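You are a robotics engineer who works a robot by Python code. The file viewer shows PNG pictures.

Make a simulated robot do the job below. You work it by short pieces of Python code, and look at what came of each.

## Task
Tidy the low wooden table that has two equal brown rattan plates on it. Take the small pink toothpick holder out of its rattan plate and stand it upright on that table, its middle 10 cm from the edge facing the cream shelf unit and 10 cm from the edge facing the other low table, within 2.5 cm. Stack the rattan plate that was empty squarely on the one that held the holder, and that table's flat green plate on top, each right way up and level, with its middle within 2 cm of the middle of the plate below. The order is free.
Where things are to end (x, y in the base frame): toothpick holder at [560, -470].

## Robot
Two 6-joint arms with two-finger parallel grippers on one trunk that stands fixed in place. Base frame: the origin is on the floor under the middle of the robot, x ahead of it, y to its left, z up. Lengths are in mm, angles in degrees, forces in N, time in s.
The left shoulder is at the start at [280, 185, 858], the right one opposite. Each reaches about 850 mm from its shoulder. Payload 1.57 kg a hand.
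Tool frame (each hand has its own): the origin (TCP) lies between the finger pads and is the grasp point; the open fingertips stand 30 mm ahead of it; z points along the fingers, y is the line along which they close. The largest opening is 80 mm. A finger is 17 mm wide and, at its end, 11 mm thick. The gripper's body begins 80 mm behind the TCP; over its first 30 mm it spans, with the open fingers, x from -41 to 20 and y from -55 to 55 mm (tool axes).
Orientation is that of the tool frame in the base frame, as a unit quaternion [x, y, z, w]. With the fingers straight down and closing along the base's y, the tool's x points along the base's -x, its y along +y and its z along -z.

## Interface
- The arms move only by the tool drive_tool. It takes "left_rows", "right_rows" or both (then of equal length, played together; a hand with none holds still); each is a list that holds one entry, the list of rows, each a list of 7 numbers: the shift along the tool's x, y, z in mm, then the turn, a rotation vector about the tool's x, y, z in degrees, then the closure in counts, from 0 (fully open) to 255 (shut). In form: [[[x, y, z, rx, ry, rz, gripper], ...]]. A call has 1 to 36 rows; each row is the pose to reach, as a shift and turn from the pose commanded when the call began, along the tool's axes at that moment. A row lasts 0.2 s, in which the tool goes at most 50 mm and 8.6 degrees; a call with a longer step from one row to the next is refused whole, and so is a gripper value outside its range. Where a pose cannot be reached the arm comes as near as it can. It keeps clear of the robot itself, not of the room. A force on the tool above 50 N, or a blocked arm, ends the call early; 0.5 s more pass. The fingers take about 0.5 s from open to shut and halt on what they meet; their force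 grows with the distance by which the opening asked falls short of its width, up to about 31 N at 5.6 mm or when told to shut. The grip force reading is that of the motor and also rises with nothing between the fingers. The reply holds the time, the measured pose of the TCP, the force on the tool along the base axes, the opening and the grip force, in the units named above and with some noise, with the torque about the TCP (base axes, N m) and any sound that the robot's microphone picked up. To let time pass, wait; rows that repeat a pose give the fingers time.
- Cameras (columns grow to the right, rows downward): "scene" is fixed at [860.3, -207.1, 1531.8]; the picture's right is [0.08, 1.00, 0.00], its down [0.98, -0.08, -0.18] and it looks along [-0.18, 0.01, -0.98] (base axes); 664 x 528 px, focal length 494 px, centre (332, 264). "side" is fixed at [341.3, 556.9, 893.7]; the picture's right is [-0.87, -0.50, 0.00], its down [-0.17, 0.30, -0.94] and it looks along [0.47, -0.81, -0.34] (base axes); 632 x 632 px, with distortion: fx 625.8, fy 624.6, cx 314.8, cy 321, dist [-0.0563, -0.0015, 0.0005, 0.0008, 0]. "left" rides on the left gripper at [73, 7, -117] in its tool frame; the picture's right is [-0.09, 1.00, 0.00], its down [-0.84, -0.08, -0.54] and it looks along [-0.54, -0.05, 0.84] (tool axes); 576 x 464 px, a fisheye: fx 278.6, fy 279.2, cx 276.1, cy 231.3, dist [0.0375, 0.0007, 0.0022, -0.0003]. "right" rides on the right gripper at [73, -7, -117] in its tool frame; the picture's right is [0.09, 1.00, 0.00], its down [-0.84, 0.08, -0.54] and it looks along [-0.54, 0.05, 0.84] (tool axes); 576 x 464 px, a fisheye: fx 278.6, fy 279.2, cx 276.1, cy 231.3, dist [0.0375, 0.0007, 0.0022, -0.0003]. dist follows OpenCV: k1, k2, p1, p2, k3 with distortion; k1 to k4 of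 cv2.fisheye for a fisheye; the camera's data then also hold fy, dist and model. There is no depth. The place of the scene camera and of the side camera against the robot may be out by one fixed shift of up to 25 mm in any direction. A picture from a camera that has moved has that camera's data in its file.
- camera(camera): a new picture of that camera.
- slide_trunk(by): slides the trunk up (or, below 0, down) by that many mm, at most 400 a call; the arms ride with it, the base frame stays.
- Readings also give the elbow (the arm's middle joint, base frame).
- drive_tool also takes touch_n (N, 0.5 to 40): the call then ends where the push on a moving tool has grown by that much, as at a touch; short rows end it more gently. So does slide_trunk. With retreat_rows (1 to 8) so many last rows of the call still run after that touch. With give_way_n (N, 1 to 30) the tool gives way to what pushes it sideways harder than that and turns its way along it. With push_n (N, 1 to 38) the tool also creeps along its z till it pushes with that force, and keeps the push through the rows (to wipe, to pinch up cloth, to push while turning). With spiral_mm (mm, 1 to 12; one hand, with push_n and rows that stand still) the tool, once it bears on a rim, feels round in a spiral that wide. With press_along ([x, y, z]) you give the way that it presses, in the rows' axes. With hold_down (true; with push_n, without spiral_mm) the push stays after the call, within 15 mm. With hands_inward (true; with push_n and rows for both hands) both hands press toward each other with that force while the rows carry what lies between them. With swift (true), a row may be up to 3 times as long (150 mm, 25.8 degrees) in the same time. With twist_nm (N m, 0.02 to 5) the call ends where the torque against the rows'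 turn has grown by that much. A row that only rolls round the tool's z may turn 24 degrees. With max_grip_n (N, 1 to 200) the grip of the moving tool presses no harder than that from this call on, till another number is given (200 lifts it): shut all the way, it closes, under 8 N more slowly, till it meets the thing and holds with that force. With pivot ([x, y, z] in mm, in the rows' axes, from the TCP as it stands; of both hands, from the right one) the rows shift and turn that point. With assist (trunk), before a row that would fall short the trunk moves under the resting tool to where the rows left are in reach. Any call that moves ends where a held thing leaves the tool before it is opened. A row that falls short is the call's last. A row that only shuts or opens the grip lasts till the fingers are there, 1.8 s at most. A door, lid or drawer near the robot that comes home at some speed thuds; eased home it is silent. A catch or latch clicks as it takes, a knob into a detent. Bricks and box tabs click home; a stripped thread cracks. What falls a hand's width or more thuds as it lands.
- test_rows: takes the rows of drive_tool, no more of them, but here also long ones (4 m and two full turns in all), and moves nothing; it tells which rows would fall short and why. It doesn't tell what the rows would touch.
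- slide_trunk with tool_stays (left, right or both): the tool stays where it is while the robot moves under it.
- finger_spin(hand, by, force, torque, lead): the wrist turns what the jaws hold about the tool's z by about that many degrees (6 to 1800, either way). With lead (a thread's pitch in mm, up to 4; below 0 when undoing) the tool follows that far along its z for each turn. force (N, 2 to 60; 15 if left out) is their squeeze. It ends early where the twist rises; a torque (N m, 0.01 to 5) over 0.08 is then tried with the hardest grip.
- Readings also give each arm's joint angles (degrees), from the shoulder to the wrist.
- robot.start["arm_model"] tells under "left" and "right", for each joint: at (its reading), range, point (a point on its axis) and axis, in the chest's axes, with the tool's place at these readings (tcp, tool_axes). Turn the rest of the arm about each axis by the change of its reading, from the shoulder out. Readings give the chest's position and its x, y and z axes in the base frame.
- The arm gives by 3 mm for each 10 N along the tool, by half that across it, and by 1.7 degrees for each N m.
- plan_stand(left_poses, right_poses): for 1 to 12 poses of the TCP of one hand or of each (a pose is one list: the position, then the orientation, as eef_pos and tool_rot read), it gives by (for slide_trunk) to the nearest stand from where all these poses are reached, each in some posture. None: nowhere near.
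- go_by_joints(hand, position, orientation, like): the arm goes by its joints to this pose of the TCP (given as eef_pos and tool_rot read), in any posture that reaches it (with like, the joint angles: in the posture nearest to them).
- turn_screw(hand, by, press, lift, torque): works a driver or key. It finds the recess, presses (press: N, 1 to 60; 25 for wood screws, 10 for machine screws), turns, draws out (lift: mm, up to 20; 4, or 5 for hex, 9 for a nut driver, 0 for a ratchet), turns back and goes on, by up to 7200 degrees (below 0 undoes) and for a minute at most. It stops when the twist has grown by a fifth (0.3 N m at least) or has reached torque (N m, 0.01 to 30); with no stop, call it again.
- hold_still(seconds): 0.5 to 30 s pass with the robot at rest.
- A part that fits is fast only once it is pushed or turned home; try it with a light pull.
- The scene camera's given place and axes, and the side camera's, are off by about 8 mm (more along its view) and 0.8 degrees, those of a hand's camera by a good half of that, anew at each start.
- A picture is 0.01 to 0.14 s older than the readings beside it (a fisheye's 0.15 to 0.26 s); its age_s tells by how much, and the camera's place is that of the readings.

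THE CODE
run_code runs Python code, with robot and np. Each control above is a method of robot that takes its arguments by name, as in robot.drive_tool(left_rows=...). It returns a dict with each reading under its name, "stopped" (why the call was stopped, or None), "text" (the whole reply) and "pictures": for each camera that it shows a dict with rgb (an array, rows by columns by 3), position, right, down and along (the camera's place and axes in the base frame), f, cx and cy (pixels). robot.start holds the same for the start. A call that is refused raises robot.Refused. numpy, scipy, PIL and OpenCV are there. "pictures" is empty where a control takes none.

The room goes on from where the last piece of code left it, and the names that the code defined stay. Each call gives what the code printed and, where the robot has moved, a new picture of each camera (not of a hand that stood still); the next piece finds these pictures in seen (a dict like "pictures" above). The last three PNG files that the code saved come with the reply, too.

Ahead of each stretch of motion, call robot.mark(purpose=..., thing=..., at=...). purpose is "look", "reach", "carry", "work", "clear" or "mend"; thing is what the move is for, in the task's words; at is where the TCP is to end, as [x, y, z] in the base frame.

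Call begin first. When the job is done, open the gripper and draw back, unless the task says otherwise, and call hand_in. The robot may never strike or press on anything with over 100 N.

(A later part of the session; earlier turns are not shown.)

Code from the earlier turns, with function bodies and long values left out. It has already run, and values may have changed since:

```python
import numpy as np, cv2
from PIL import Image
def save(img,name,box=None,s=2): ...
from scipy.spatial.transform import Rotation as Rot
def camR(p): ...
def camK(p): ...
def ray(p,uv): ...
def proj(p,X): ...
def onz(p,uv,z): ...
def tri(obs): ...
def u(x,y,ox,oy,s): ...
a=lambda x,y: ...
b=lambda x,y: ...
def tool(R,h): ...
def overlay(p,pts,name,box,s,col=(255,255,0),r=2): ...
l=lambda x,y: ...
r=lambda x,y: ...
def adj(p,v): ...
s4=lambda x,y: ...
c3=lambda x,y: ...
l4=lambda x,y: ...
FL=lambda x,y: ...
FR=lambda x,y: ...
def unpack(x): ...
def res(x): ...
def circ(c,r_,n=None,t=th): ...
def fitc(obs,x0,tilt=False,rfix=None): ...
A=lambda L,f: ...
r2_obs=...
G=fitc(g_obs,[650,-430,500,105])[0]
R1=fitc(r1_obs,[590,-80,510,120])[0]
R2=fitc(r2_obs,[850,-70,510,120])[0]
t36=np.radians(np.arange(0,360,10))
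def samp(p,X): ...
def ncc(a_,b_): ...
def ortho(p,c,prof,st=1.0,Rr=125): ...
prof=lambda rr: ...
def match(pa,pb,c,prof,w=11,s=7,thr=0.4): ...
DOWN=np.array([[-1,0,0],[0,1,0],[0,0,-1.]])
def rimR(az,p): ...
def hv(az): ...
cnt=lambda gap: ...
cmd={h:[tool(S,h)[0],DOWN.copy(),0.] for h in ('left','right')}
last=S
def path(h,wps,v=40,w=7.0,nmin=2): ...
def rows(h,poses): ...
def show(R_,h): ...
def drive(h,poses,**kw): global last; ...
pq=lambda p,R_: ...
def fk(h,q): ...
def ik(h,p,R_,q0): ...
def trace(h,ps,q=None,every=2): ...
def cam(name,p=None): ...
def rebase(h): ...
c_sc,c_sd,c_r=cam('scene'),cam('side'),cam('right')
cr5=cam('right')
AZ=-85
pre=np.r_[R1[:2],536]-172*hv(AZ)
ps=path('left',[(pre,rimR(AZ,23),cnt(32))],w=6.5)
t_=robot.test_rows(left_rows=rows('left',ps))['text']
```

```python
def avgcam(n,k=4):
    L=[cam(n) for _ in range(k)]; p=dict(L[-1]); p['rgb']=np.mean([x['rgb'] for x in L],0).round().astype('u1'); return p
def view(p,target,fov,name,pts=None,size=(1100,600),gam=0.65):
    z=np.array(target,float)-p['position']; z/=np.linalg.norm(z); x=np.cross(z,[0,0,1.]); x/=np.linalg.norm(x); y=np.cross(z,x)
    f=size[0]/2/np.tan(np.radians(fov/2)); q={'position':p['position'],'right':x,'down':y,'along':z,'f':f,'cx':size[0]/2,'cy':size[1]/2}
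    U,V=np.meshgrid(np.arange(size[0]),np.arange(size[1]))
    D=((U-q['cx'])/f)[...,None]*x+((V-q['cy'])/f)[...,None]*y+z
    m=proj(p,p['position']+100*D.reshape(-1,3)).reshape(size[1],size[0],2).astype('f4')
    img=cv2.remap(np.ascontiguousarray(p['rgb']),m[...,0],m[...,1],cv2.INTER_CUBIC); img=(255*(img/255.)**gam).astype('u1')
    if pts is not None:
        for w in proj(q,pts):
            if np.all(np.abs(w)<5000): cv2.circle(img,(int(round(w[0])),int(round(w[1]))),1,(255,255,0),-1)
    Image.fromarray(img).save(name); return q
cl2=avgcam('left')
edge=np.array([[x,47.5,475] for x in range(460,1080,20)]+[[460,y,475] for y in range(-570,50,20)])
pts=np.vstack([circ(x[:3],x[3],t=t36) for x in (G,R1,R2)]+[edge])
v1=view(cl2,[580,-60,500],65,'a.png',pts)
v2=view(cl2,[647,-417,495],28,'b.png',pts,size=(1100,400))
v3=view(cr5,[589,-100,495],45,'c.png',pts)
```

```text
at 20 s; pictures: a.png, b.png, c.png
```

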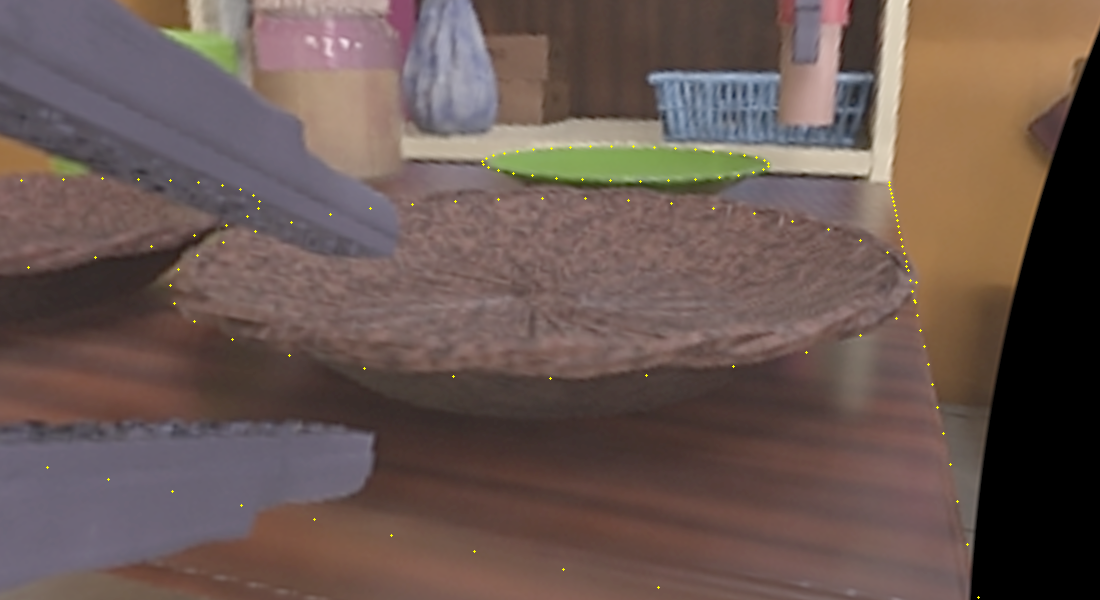

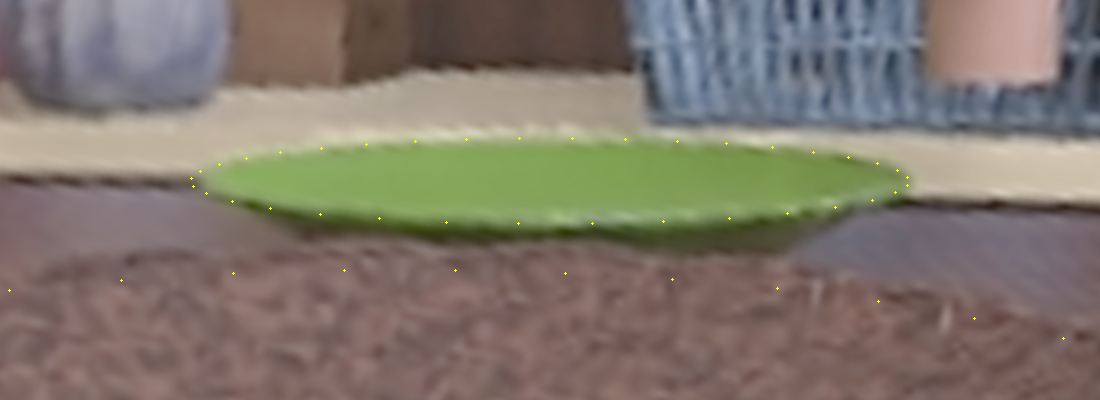

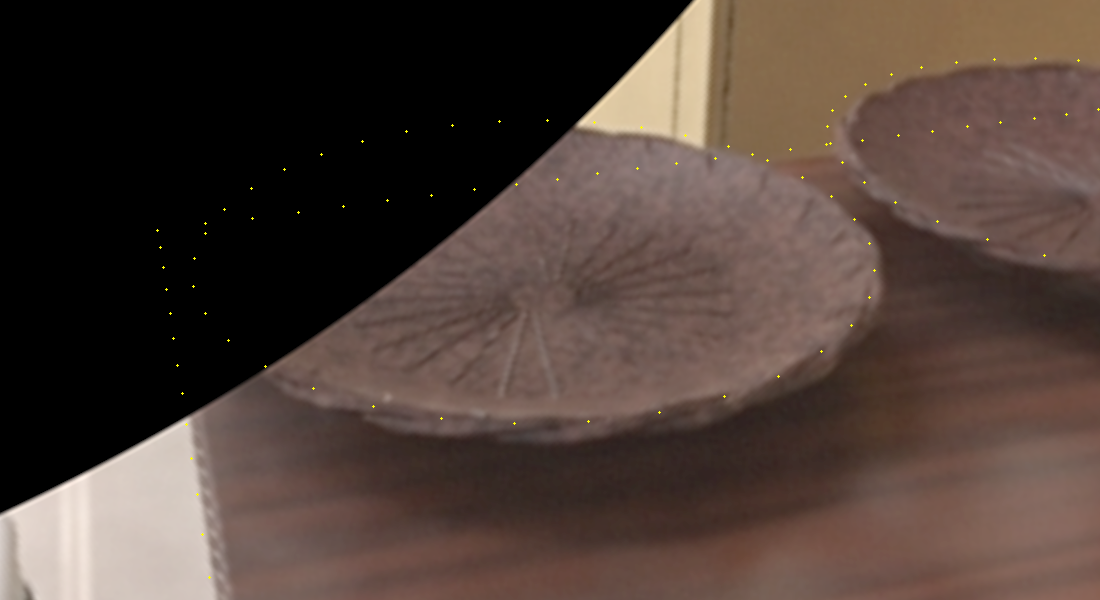

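```python
gp=np.r_[R1[:2],515.5]-123*hv(AZ)
ps=path('left',[(gp,rimR(AZ,23),cnt(27))],v=12)
R_=drive('left',ps,touch_n=5)
if not R_['stopped']:
    R_=drive('left',[(gp,rimR(AZ,23),255)])
```

```text
stopped None t 22.3 {'eef_pos': [579.1, 43.7, 516.1], 'tool_rot': [-0.036, 0.834, -0.55, 0.023], 'force': [-0.3, 0.5, -0.9], 'moment': [-0.03, -0.02, 0.02], 'finger_gap': 28.1, 'grip_force': 0.0, 'joint angles': [13.0, 77.2, 0.0, 117.5, 88.4, 65.6, -105.9]} [280.2, -0.2, 858.6]
 err [0.58 1.69 0.6 ] [ 0.19  0.09 -0.1 ]
stopped None t 22.9 {'eef_pos': [579.1, 43.5, 516.2], 'tool_rot': [-0.037, 0.833, -0.552, 0.022], 'force': [0.0, -0.3, 1.5], 'moment': [-0.02, 0.09, -0.05], 'finger_gap': 8.4, 'grip_force': 30.8, 'joint angles': [13.0, 77.2, 0.0, 117.4, 88.3, 65.7, -105.7]} [280.2, -0.2, 858.7]
 err [0.58 1.49 0.7 ] [-0.07  0.23 -0.07]
at 23 s; pictures: scene, left, side
```

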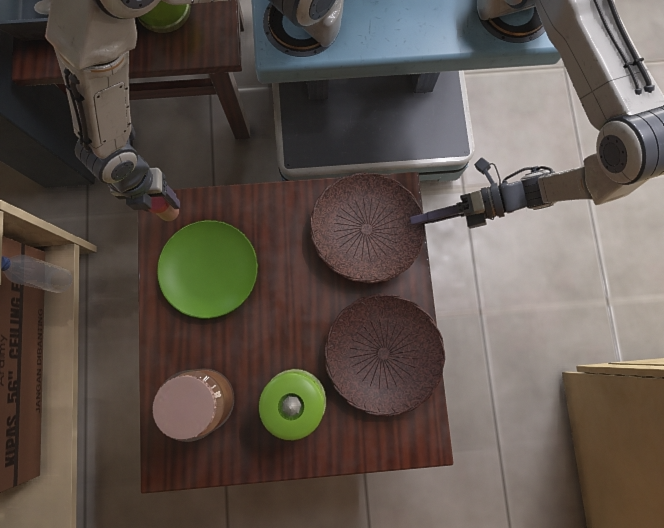

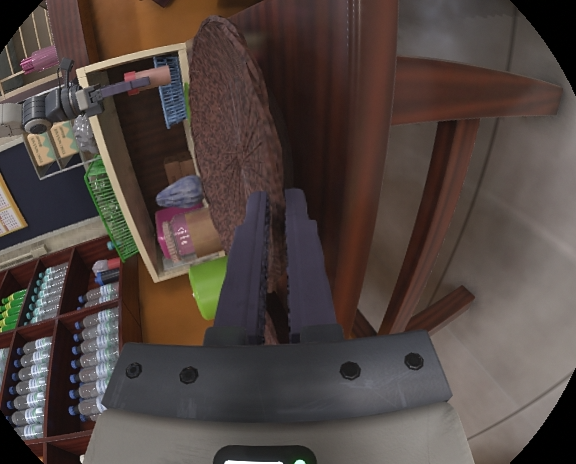

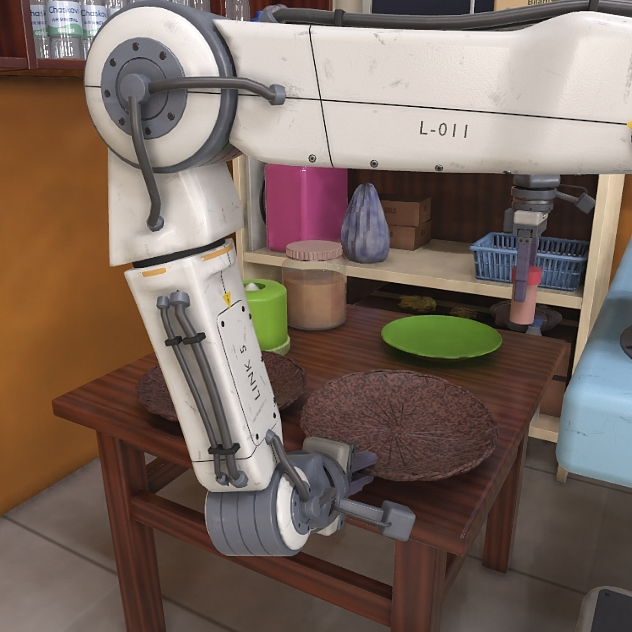

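```python
c_sc,c_sd,c_l=avgcam('scene'),avgcam('side'),avgcam('left')
v1=view(c_l,[590,-60,505],85,'a.png')
save((255*(c_sd['rgb']/255.)**.7).astype('u1'),'b.png',(290,355,510,495),5)
save((255*(c_sc['rgb']/255.)**.7).astype('u1'),'c.png',(300,162,440,292),6)
```

```text
at 23 s; pictures: a.png, b.png, c.png
```

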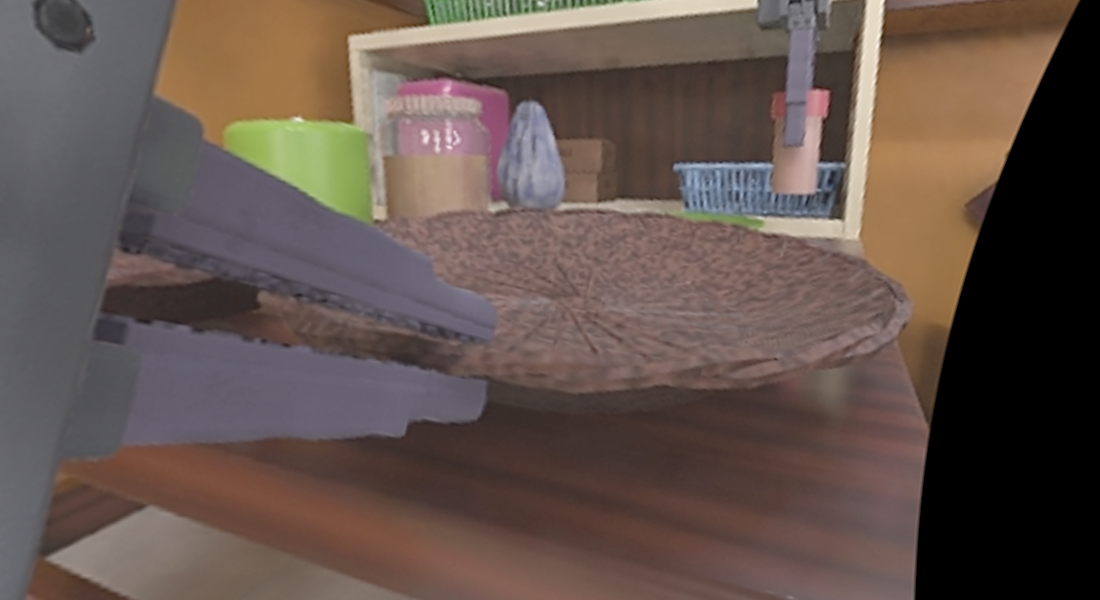

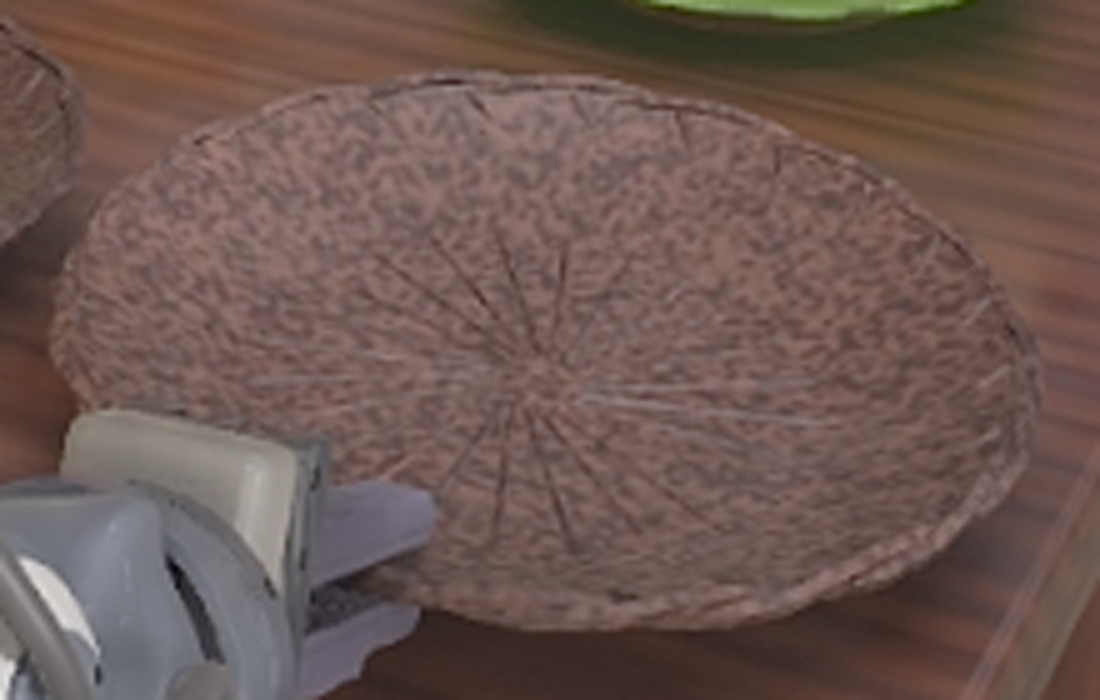

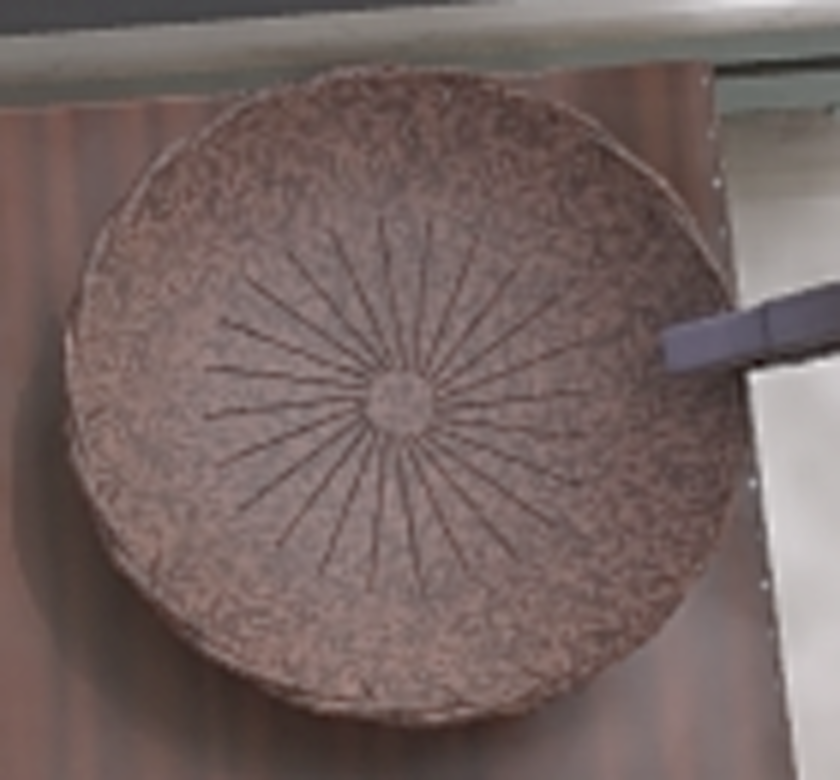

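```python
def back(v,p,L): return proj(p,p['position']+100*ray(v,L))
ob=[(c_sd,A([(480,70),(52,330),(1043,400),(650,630),(200,132),(800,135),(950,225),(900,575),(450,612),(100,210)],lambda x,y:u(x,y,290,355,5))),
(c_sc,A([(400,65),(65,370),(410,727),(752,400),(160,160),(650,170),(165,622),(650,635)],lambda x,y:u(x,y,300,162,6))),
(c_l,back(v1,c_l,[(560,210),(912,305),(600,390),(750,229),(860,258),(800,373),(420,216),(380,358)]))]
f1,e=fitc(ob,[588,-80,518,120],True);print(f1,e,np.degrees(f1[4:]))
f2,e=fitc(ob[:2],[588,-80,518,120],True);print(f2,e,np.degrees(f2[4:]))
```

```text
[586.24 -79.01 519.   120.02  -0.06   0.07] 0.7018032548546586 [-3.38  3.92]
[586.35 -79.44 517.91 120.35  -0.06   0.07] 0.5075995945352486 [-3.44  3.79]
at 23 s; pictures: none, as the robot has not moved
```

```python
def grasp_model(f):
    p,Rm=tool(last,'left'); n=np.array([f[4],f[5],1.]); n/=np.linalg.norm(n)
    return Rm.T@(f[:3]-p),Rm.T@n
def level(gm,Rm):
    n=Rm@gm[1]; ax=np.cross(n,[0,0,1.]); return Rot.from_rotvec(ax/np.linalg.norm(ax)*np.arcsin(np.linalg.norm(ax))).as_matrix()@Rm
def at(gm,c,Rm,g=255): return (np.array(c,float)-Rm@gm[0],Rm,g)
gm=grasp_model((f1+f2)/2); print(gm)
Ra=level(gm,rimR(-85,23)); Rb=level(gm,rimR(-80,23))
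wps=[at(gm,[590,-79,562],rimR(-85,24)),at(gm,[650,-76,582],Ra),at(gm,[810,-70,578],Rb),at(gm,[849.6,-69.9,552],Rb)]
ps=path('left',wps,v=26,w=4)
t_=robot.test_rows(left_rows=rows('left',ps))['text']; print(t_,len(ps))
robot.mark(purpose='carry',thing='empty rattan plate',at=[*map(float,at(gm,[849.6,-69.9,524],Rb)[0].round())])
if 'every row' in t_: R_=drive('left',ps)
```

```text
(array([  3.38, -49.98, 112.29]), array([ 0.06, -0.89, -0.45]))
every row is in reach 15
stopped None t 26.4 {'eef_pos': [833.9, 51.1, 557.7], 'tool_rot': [-0.09, 0.848, -0.522, 0.02], 'force': [0.1, 0.6, 0.2], 'moment': [0.08, -0.01, -0.03], 'finger_gap': 8.2, 'grip_force': 30.8, 'joint angles': [7.1, 80.7, 0.0, 63.8, 74.4, 67.6, -47.2]} [280.2, -0.2, 858.6]
 err [ 2.16 -0.48 -0.7 ] [-0.03  0.15 -0.11]
at 26 s; pictures: scene, left, side
```

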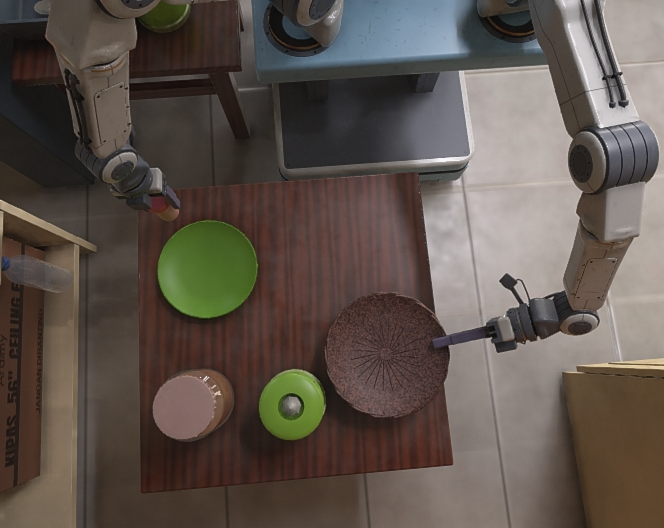

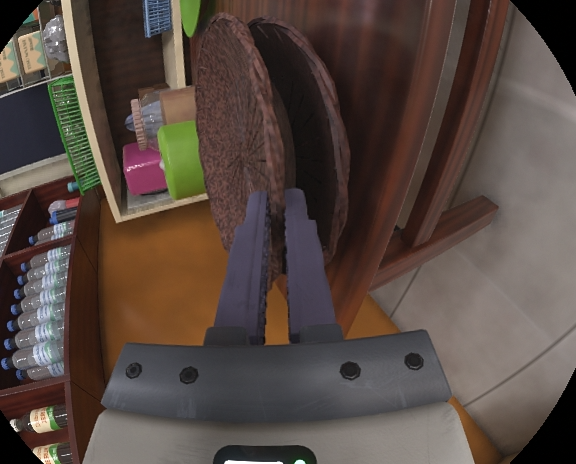

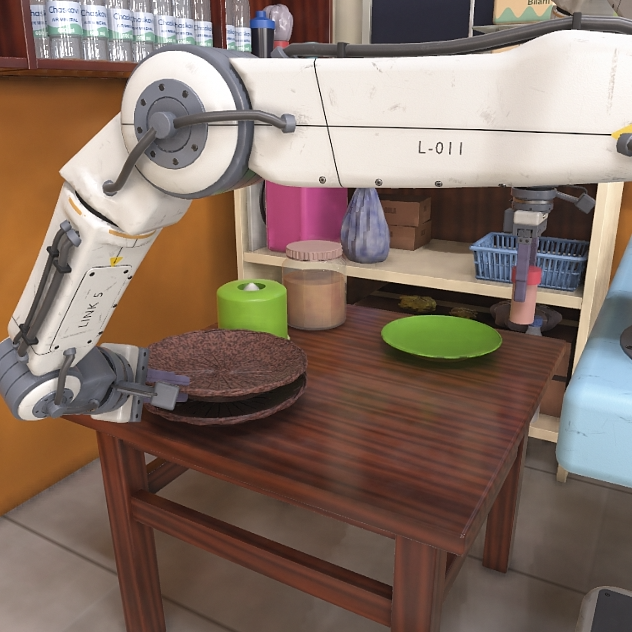

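```python
c_sc,c_sd,c_l=avgcam('scene'),avgcam('side'),avgcam('left')
p,Rm=tool(last,'left'); cc=p+Rm@gm[0]; nn=Rm@gm[1]; print(cc,nn)
pts=np.vstack([circ(cc,120,nn,t36),circ(R2[:3],120,t=t36)])
v1=view(c_l,[850,-60,525],85,'a.png',pts)
overlay(c_sd,pts,'b.png',(120,310,330,440),5)
overlay(c_sc,pts[:36],'c.png',(315,280,465,430),5)
```

```text
[851.52 -70.42 551.31] [0. 0. 1.]
at 26 s; pictures: a.png, b.png, c.png
```

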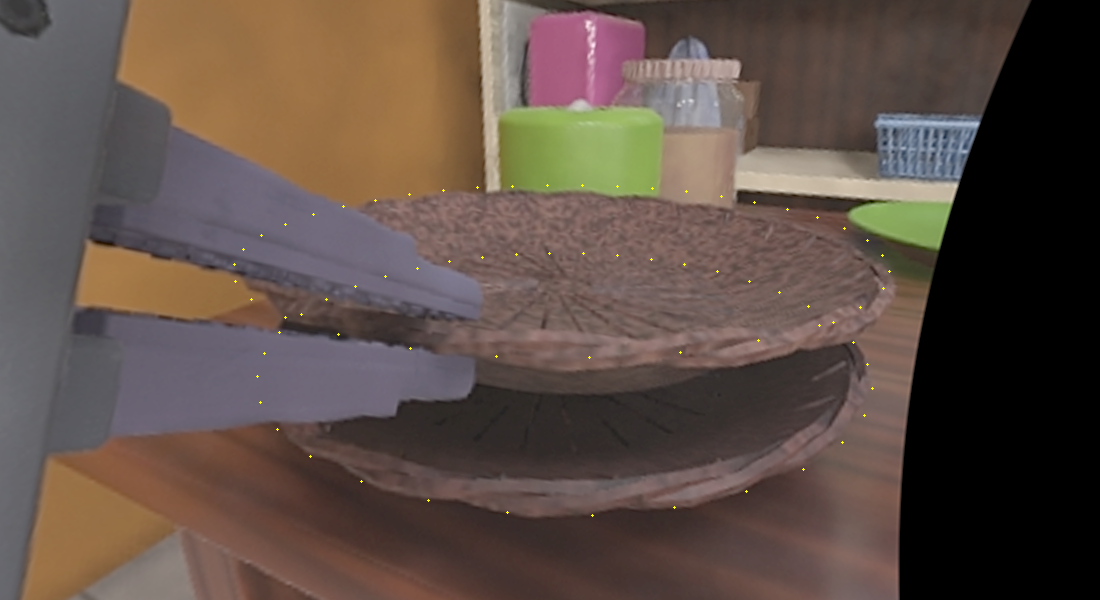

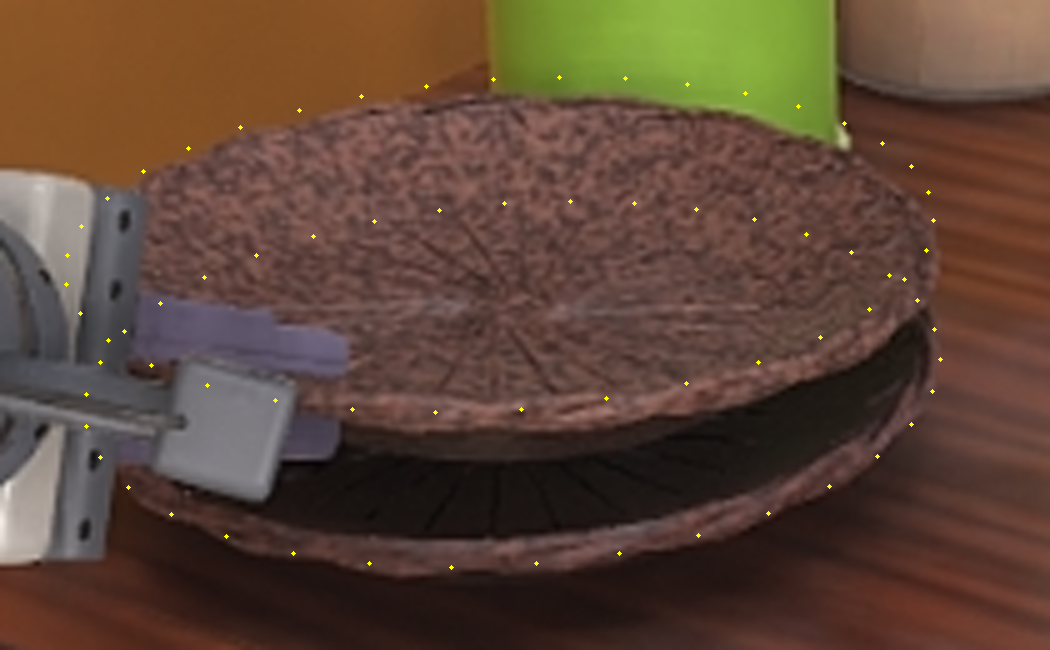

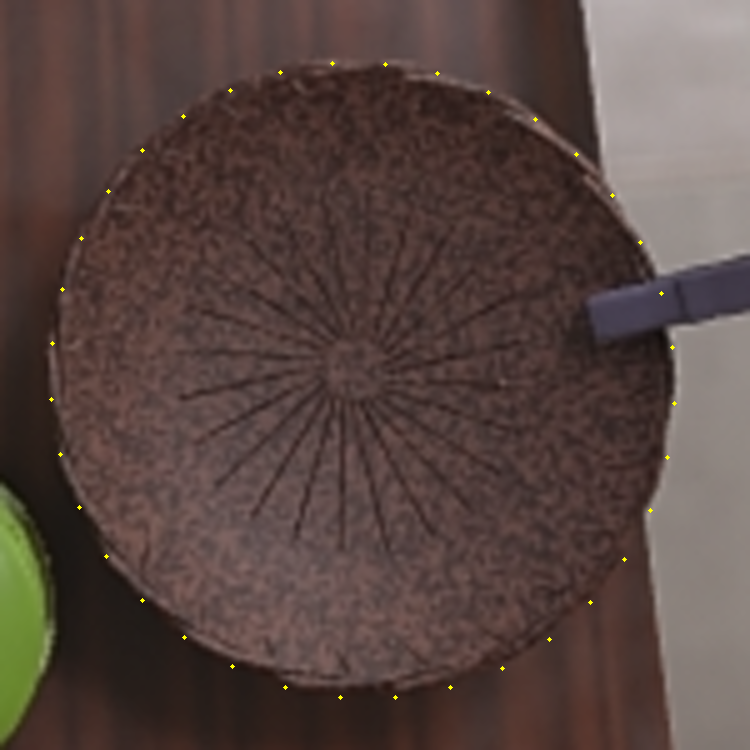

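```python
ob=[(c_sd,A([(500,95),(938,250),(470,432),(300,124),(700,110),(850,152),(700,405),(850,358),(180,168)],lambda x,y:u(x,y,120,310,5))),
(c_sc,A([(360,62),(50,370),(360,688),(675,380),(143,153),(585,158),(143,594),(583,597)],lambda x,y:u(x,y,315,280,5))),
(c_l,back(v1,c_l,[(560,191),(893,290),(570,371),(750,213),(840,240),(780,355),(400,198),(245,283)]))]
f1,e=fitc(ob,[850,-70,548,120],True);print(f1,e,np.degrees(f1[4:]))
f2,e=fitc(ob[:2],[850,-70,548,120],True);print(f2,e,np.degrees(f2[4:]))
f0,e=fitc(r2_obs[:2],R2,True);print('lower',f0,e,np.degrees(f0[4:]))
```

```text
[848.34 -70.06 547.57 119.1   -0.02  -0.02] 0.7880734143076866 [-1.07 -0.98]
[849.07 -69.83 545.88 119.56  -0.02  -0.02] 0.43434771299007535 [-1.18 -1.14]
lower [849.78 -69.7  510.6  119.43  -0.02   0.01] 0.47711025227424186 [-1.31  0.32]
at 26 s; pictures: none, as the robot has not moved
```

```python
gm=grasp_model((f1+f2)/2)
rebase('left'); p0,R0,_=cmd['left']
side=np.cross([0,0,1.],hv(-80))
Rc=Rot.from_rotvec(np.radians(1.0)*side).as_matrix()@R0
print(Rc@gm[1])
ps=path('left',[(p0+[0.8,-1.5,-10],Rc,255),(p0+[0.8,-1.5,-24],Rc,255)],v=2.5)
R_=drive('left',ps,touch_n=2.5)
p,Rm=tool(last,'left'); print(p+Rm@gm[0])
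```

```text
[-0.02 -0.04  1.  ]
t: 28.9
left_eef_pos: [832.8, 52.5, 542.8]
left_tool_rot: [-0.091, 0.852, -0.516, 0.02]
left_force: [0.2, -0.7, 1.2]
left_moment: [0.0, 0.01, 0.0]
left_finger_gap: 8.2
left_grip_force: 31.5
left_joint angles: [7.0, 82.8, 0.0, 61.7, 74.0, 66.9, -47.0]
left_elbow: [605.5, 226.9, 863.5]
right_eef_pos: [528.7, -486.0, 603.7]
right_tool_rot: [0.0, 1.0, -0.002, -0.001]
right_force: [-0.6, 0.0, -0.7]
right_moment: [0.01, 0.0, 0.03]
right_finger_gap: 46.7
right_grip_force: 31.3
right_joint angles: [50.2, 41.0, 0.0, 115.8, -0.7, 23.1, -49.6]
right_elbow: [434.9, -370.8, 1083.9]
left joints allow a turn about the tool's z of: [120.0, -220.0]
trunk travel left (down, up): [-453.0, 537.0]
chest position: [280.1, -0.3, 858.6]
chest axes: [[1.0, 0.0, -0.0001], [0.0, 1.0, 0.0001], [0.0001, -0.0001, 1.0]]
stopped in row 10 (left hand): the force on the tool changed by as much as was asked; the commanded pose now lies on the row's line, as far along as the tool got
stopped stopped in row 10 (left hand): the force on the tool changed by as much as was asked; the commanded pose now lies on the row's line, as far along as the tool got t 28.9 {'eef_pos': [832.8, 52.5, 542.8], 'tool_rot': [-0.091, 0.852, -0.516, 0.02], 'force': [0.2, -0.7, 1.2], 'moment': [0.0, 0.01, 0.0], 'finger_gap': 8.2, 'grip_force': 31.5, 'joint angles': [7.0, 82.8, 0.0, 61.7, 74.0, 66.9, -47.0]} [280.1, -0.3, 858.6]
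 err [-1.9  2.9  9.1] [-0.19  0.1  -0.04]
[847.73 -68.36 530.06]
at 29 s; pictures: scene, left, side
```

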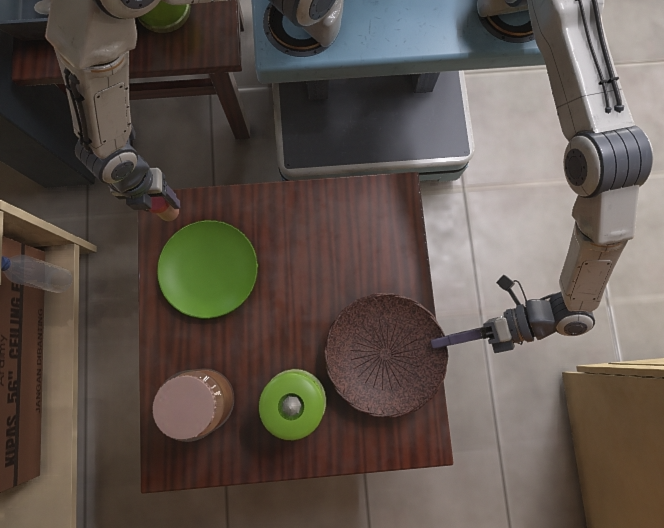

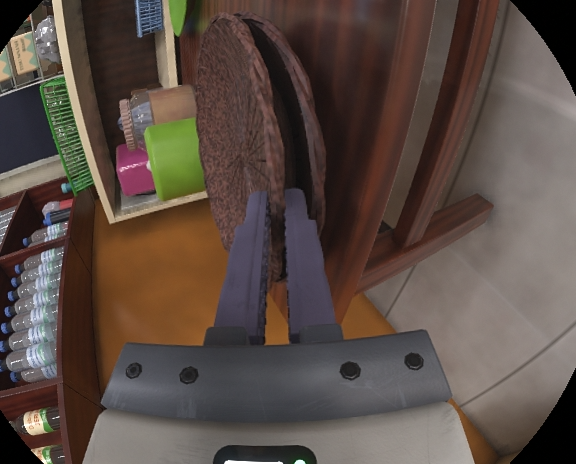

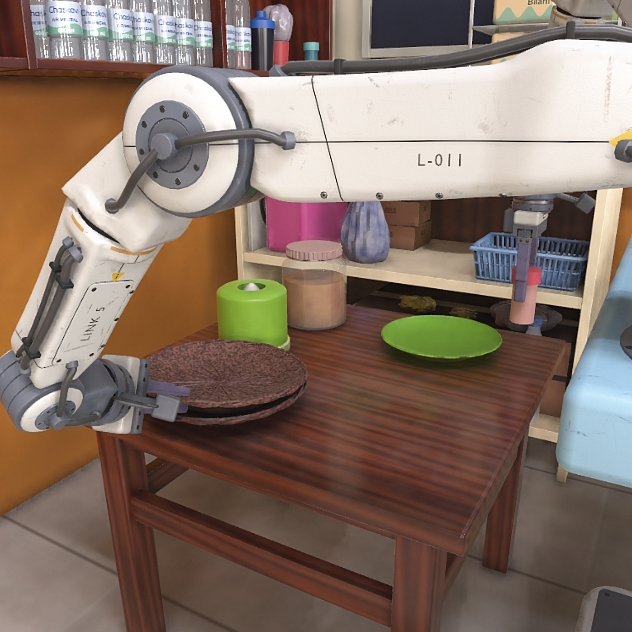

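```python
c_l=avgcam('left'); c_sd=avgcam('side')
v1=view(c_l,[840,10,520],60,'a.png',circ(R2[:3],120,t=t36))
overlay(c_sd,circ(R2[:3],120,t=t36),'b.png',(120,310,330,440),5)
p,Rm=tool(last,'left')
for z in (30,20,10,5):
    for x in (-8,8):
        q=p+Rm@[x,4.1+10.5,z]; rr=np.hypot(*(q[:2]-R2[:2])); print(z,x,round(rr,1),round(q[2],1),'surface',round(514-(116-rr)*np.tan(np.radians(25)),1))
```

```text
30 -8 104.4 515.4 surface 508.6
30 8 103.8 516.4 surface 508.3
20 -8 113.2 520.1 surface 512.7
20 8 112.7 521.1 surface 512.4
10 -8 122.0 524.8 surface 516.8
10 8 121.5 525.7 surface 516.6
5 -8 126.4 527.1 surface 518.9
5 8 125.9 528.1 surface 518.6
at 29 s; pictures: a.png, b.png
```

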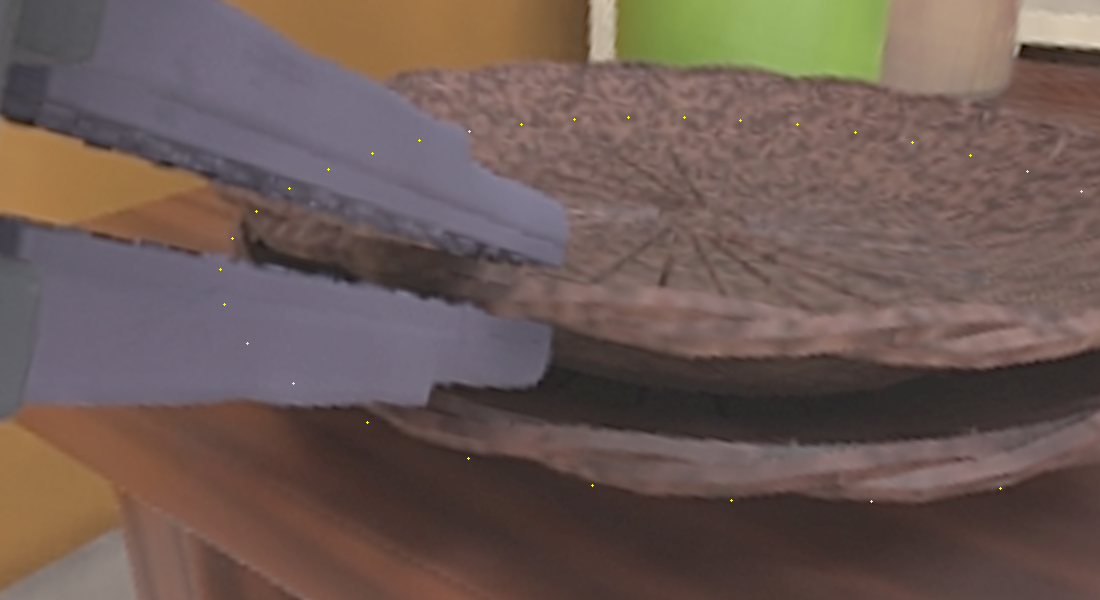

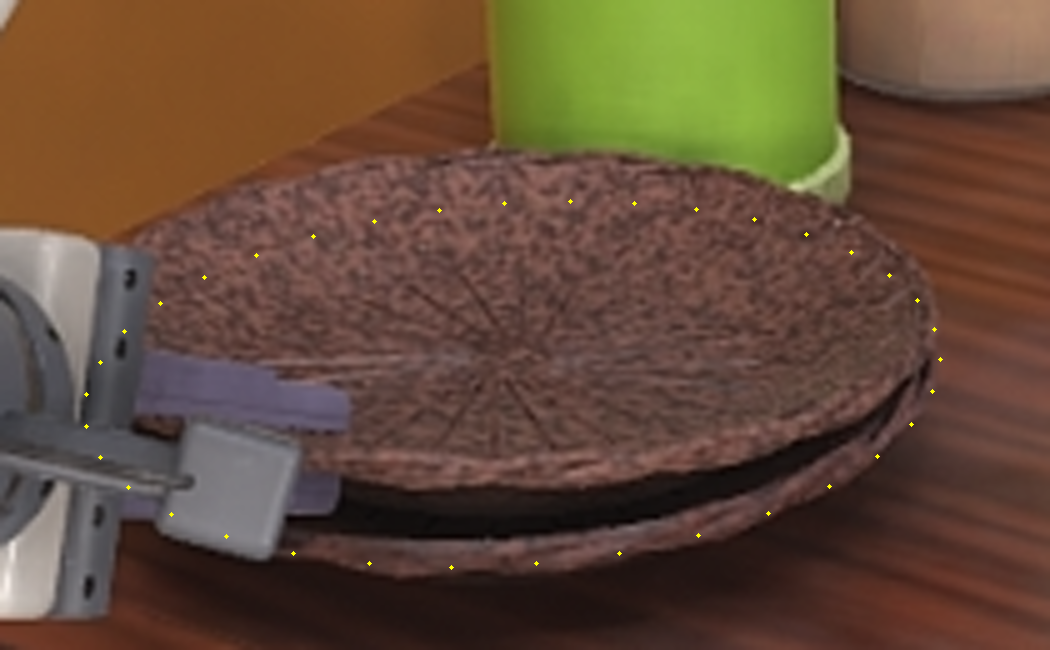

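```python
p0,R0,_=cmd['left']; zt=R0[:,2]
robot.mark(purpose='clear',thing='empty rattan plate',at=[*map(float,(p0-45*zt).round())])
g=cnt(19)
ps=[(p0,R0,g),(p0,R0,g)]+[(p0-d*zt,R0,g) for d in (3,8,14,21,29,38,45)]
R_=drive('left',ps)
```

```text
stopped None t 31.4 {'eef_pos': [827.6, 90.3, 563.4], 'tool_rot': [-0.091, 0.852, -0.516, 0.02], 'force': [-0.9, -0.1, -0.1], 'moment': [-0.02, -0.03, 0.0], 'finger_gap': 19.6, 'grip_force': 0.1, 'joint angles': [11.2, 79.1, 0.0, 64.9, 70.7, 69.4, -47.4]} [280.2, -0.3, 858.6]
 err [ 0.55 -1.57 -0.42] [0. 0. 0.]
at 31 s; pictures: scene, left, side
```

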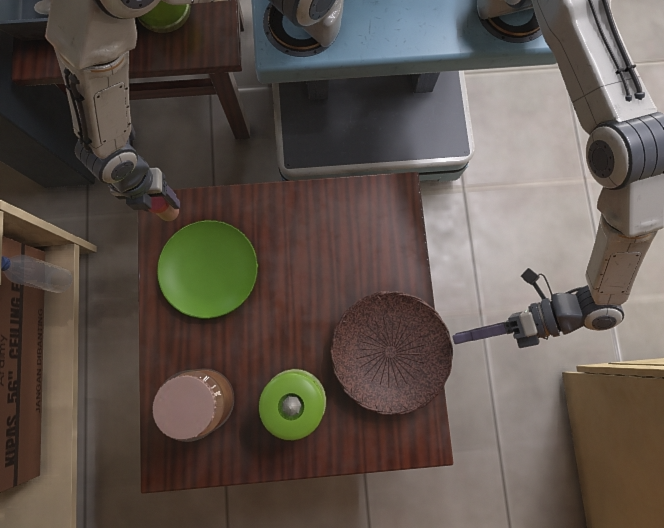

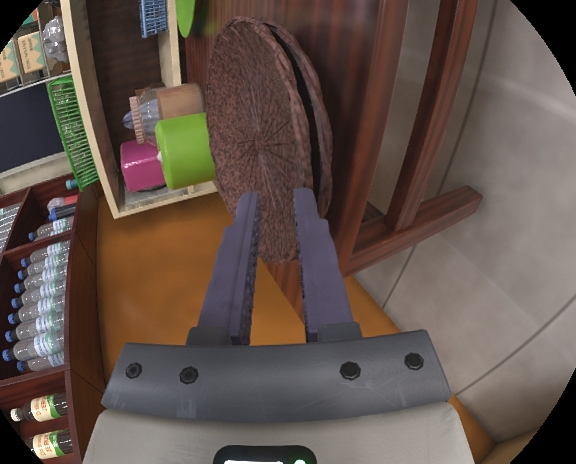

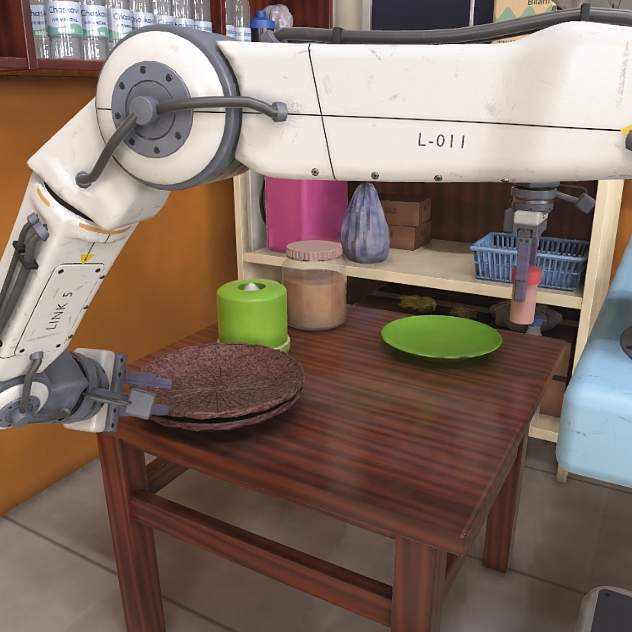

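```python
c_sc,c_sd,c_l,c_r=avgcam('scene'),avgcam('side'),avgcam('left'),avgcam('right')
br=lambda p:(255*(p['rgb']/255.)**.7).astype('u1')
v1=view(c_l,[846,-50,515],72,'a.png')
save(br(c_sd),'b.png',(115,320,325,450),5)
save(br(c_sc),'c.png',(315,280,465,430),5)
```

```text
at 31 s; pictures: a.png, b.png, c.png
```

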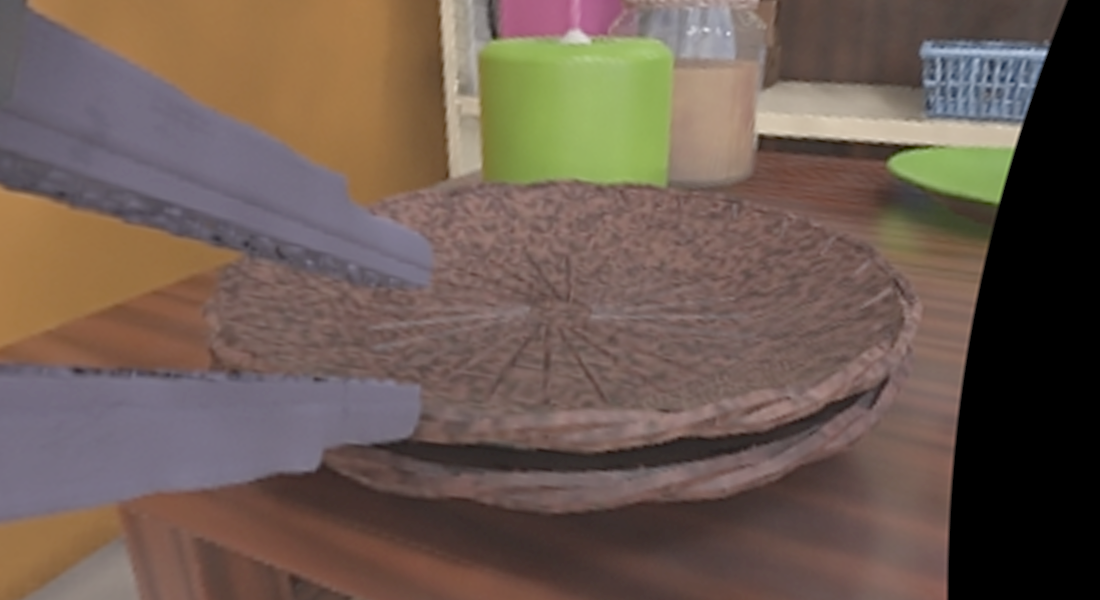

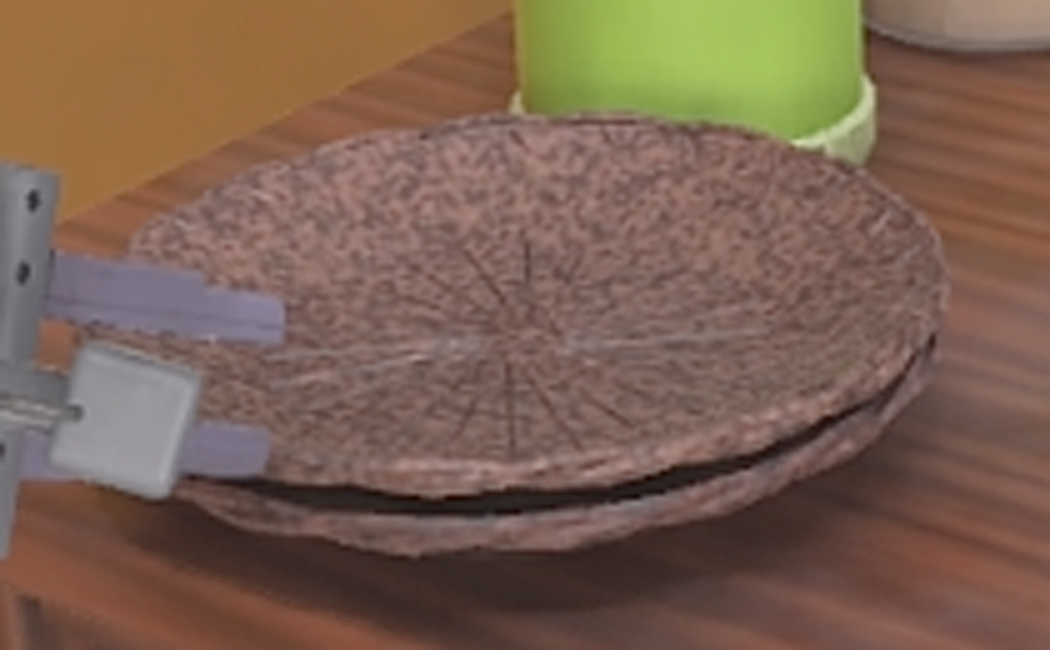

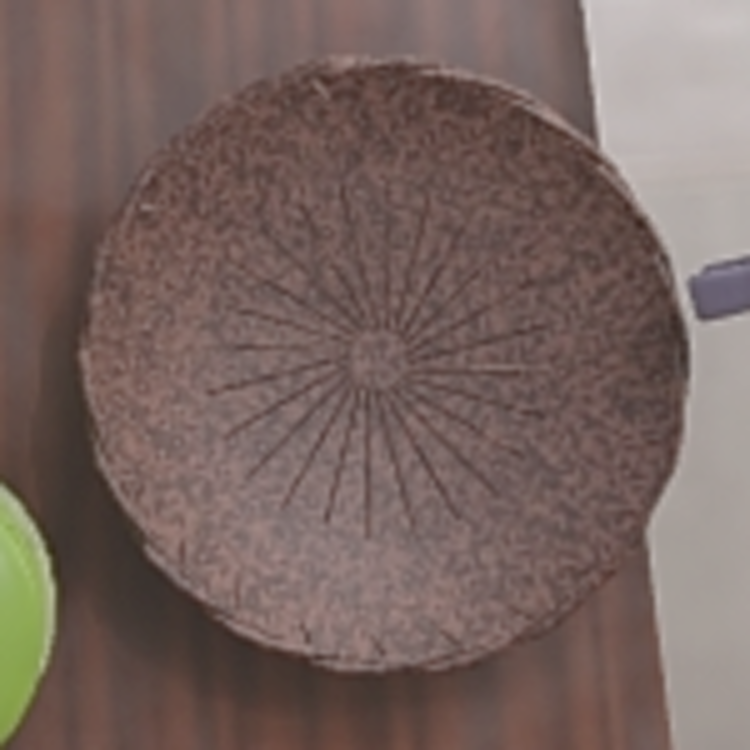

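```python
fs=lambda x,y:u(x,y,115,320,5)
ob=[(c_sd,A([(560,112),(948,270),(450,497),(300,153),(740,127),(870,172),(700,460),(850,408),(150,228),(300,480)],fs)),
(c_sc,A([(380,58),(80,360),(380,673),(690,360),(168,148),(600,148),(170,582),(600,585)],lambda x,y:u(x,y,315,280,5))),
(c_l,back(v1,c_l,[(560,181),(920,310),(570,451),(750,202),(860,243),(780,424),(400,197),(206,320),(420,441)]))]
f1,e=fitc(ob,[850,-60,526,120],True);print('upper',f1,e,np.degrees(f1[4:]))
f2,e=fitc(ob[:2],[850,-60,526,120],True);print(f2,e,np.degrees(f2[4:])); U1=f2
obl=[(c_sd,A([(420,556),(560,550),(250,528),(740,503),(880,425),(938,345),(175,495)],fs)),
(c_l,back(v1,c_l,[(550,512),(400,492),(700,500),(820,462),(885,410),(325,462)]))]
print('lower',fitc(obl,[850,-60,510,120],rfix=120))
obu=[(c_sd,A([(948,270),(450,497),(700,460),(850,408),(300,480),(560,492)],fs)),(c_l,back(v1,c_l,[(920,310),(570,451),(780,424),(206,320),(420,441),(880,383)]))]
print('upper, same edges',fitc(obu,[850,-60,526,120],rfix=120))
v2=view(cl2,[647,-417.5,495],26,'a.png',size=(1100,400),gam=.55)
v3=view(c_l,[647,-417.5,495],26,'b.png',circ(G[:3],G[3],t=t36),size=(1100,400),gam=.55)
v4=view(c_sd,[647,-417.5,495],13,'c.png',size=(1100,500),gam=.55)
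for v in (v2,v3,v4): print(v['f']/np.linalg.norm(v['position']-G[:3]),np.degrees(np.arcsin(v['along'][2])))
```

```text
upper [845.43 -57.27 526.42 120.2   -0.     0.02] 0.8105068698705182 [-0.21  1.18]
[846.52 -57.36 524.78 120.06  -0.01   0.02] 0.49377759145780786 [-0.65  0.97]
lower (array([847.48, -57.73, 507.09, 119.96]), np.float64(1.4057383628781042))
upper, same edges (array([844.55, -56.2 , 524.81, 119.99]), np.float64(0.8382697210217186))
3.736380507087581 -7.422041360225909
3.8533992340648684 -11.425058758849865
4.38910271648005 -20.954730433675344
at 31 s; pictures: a.png, b.png, c.png
```

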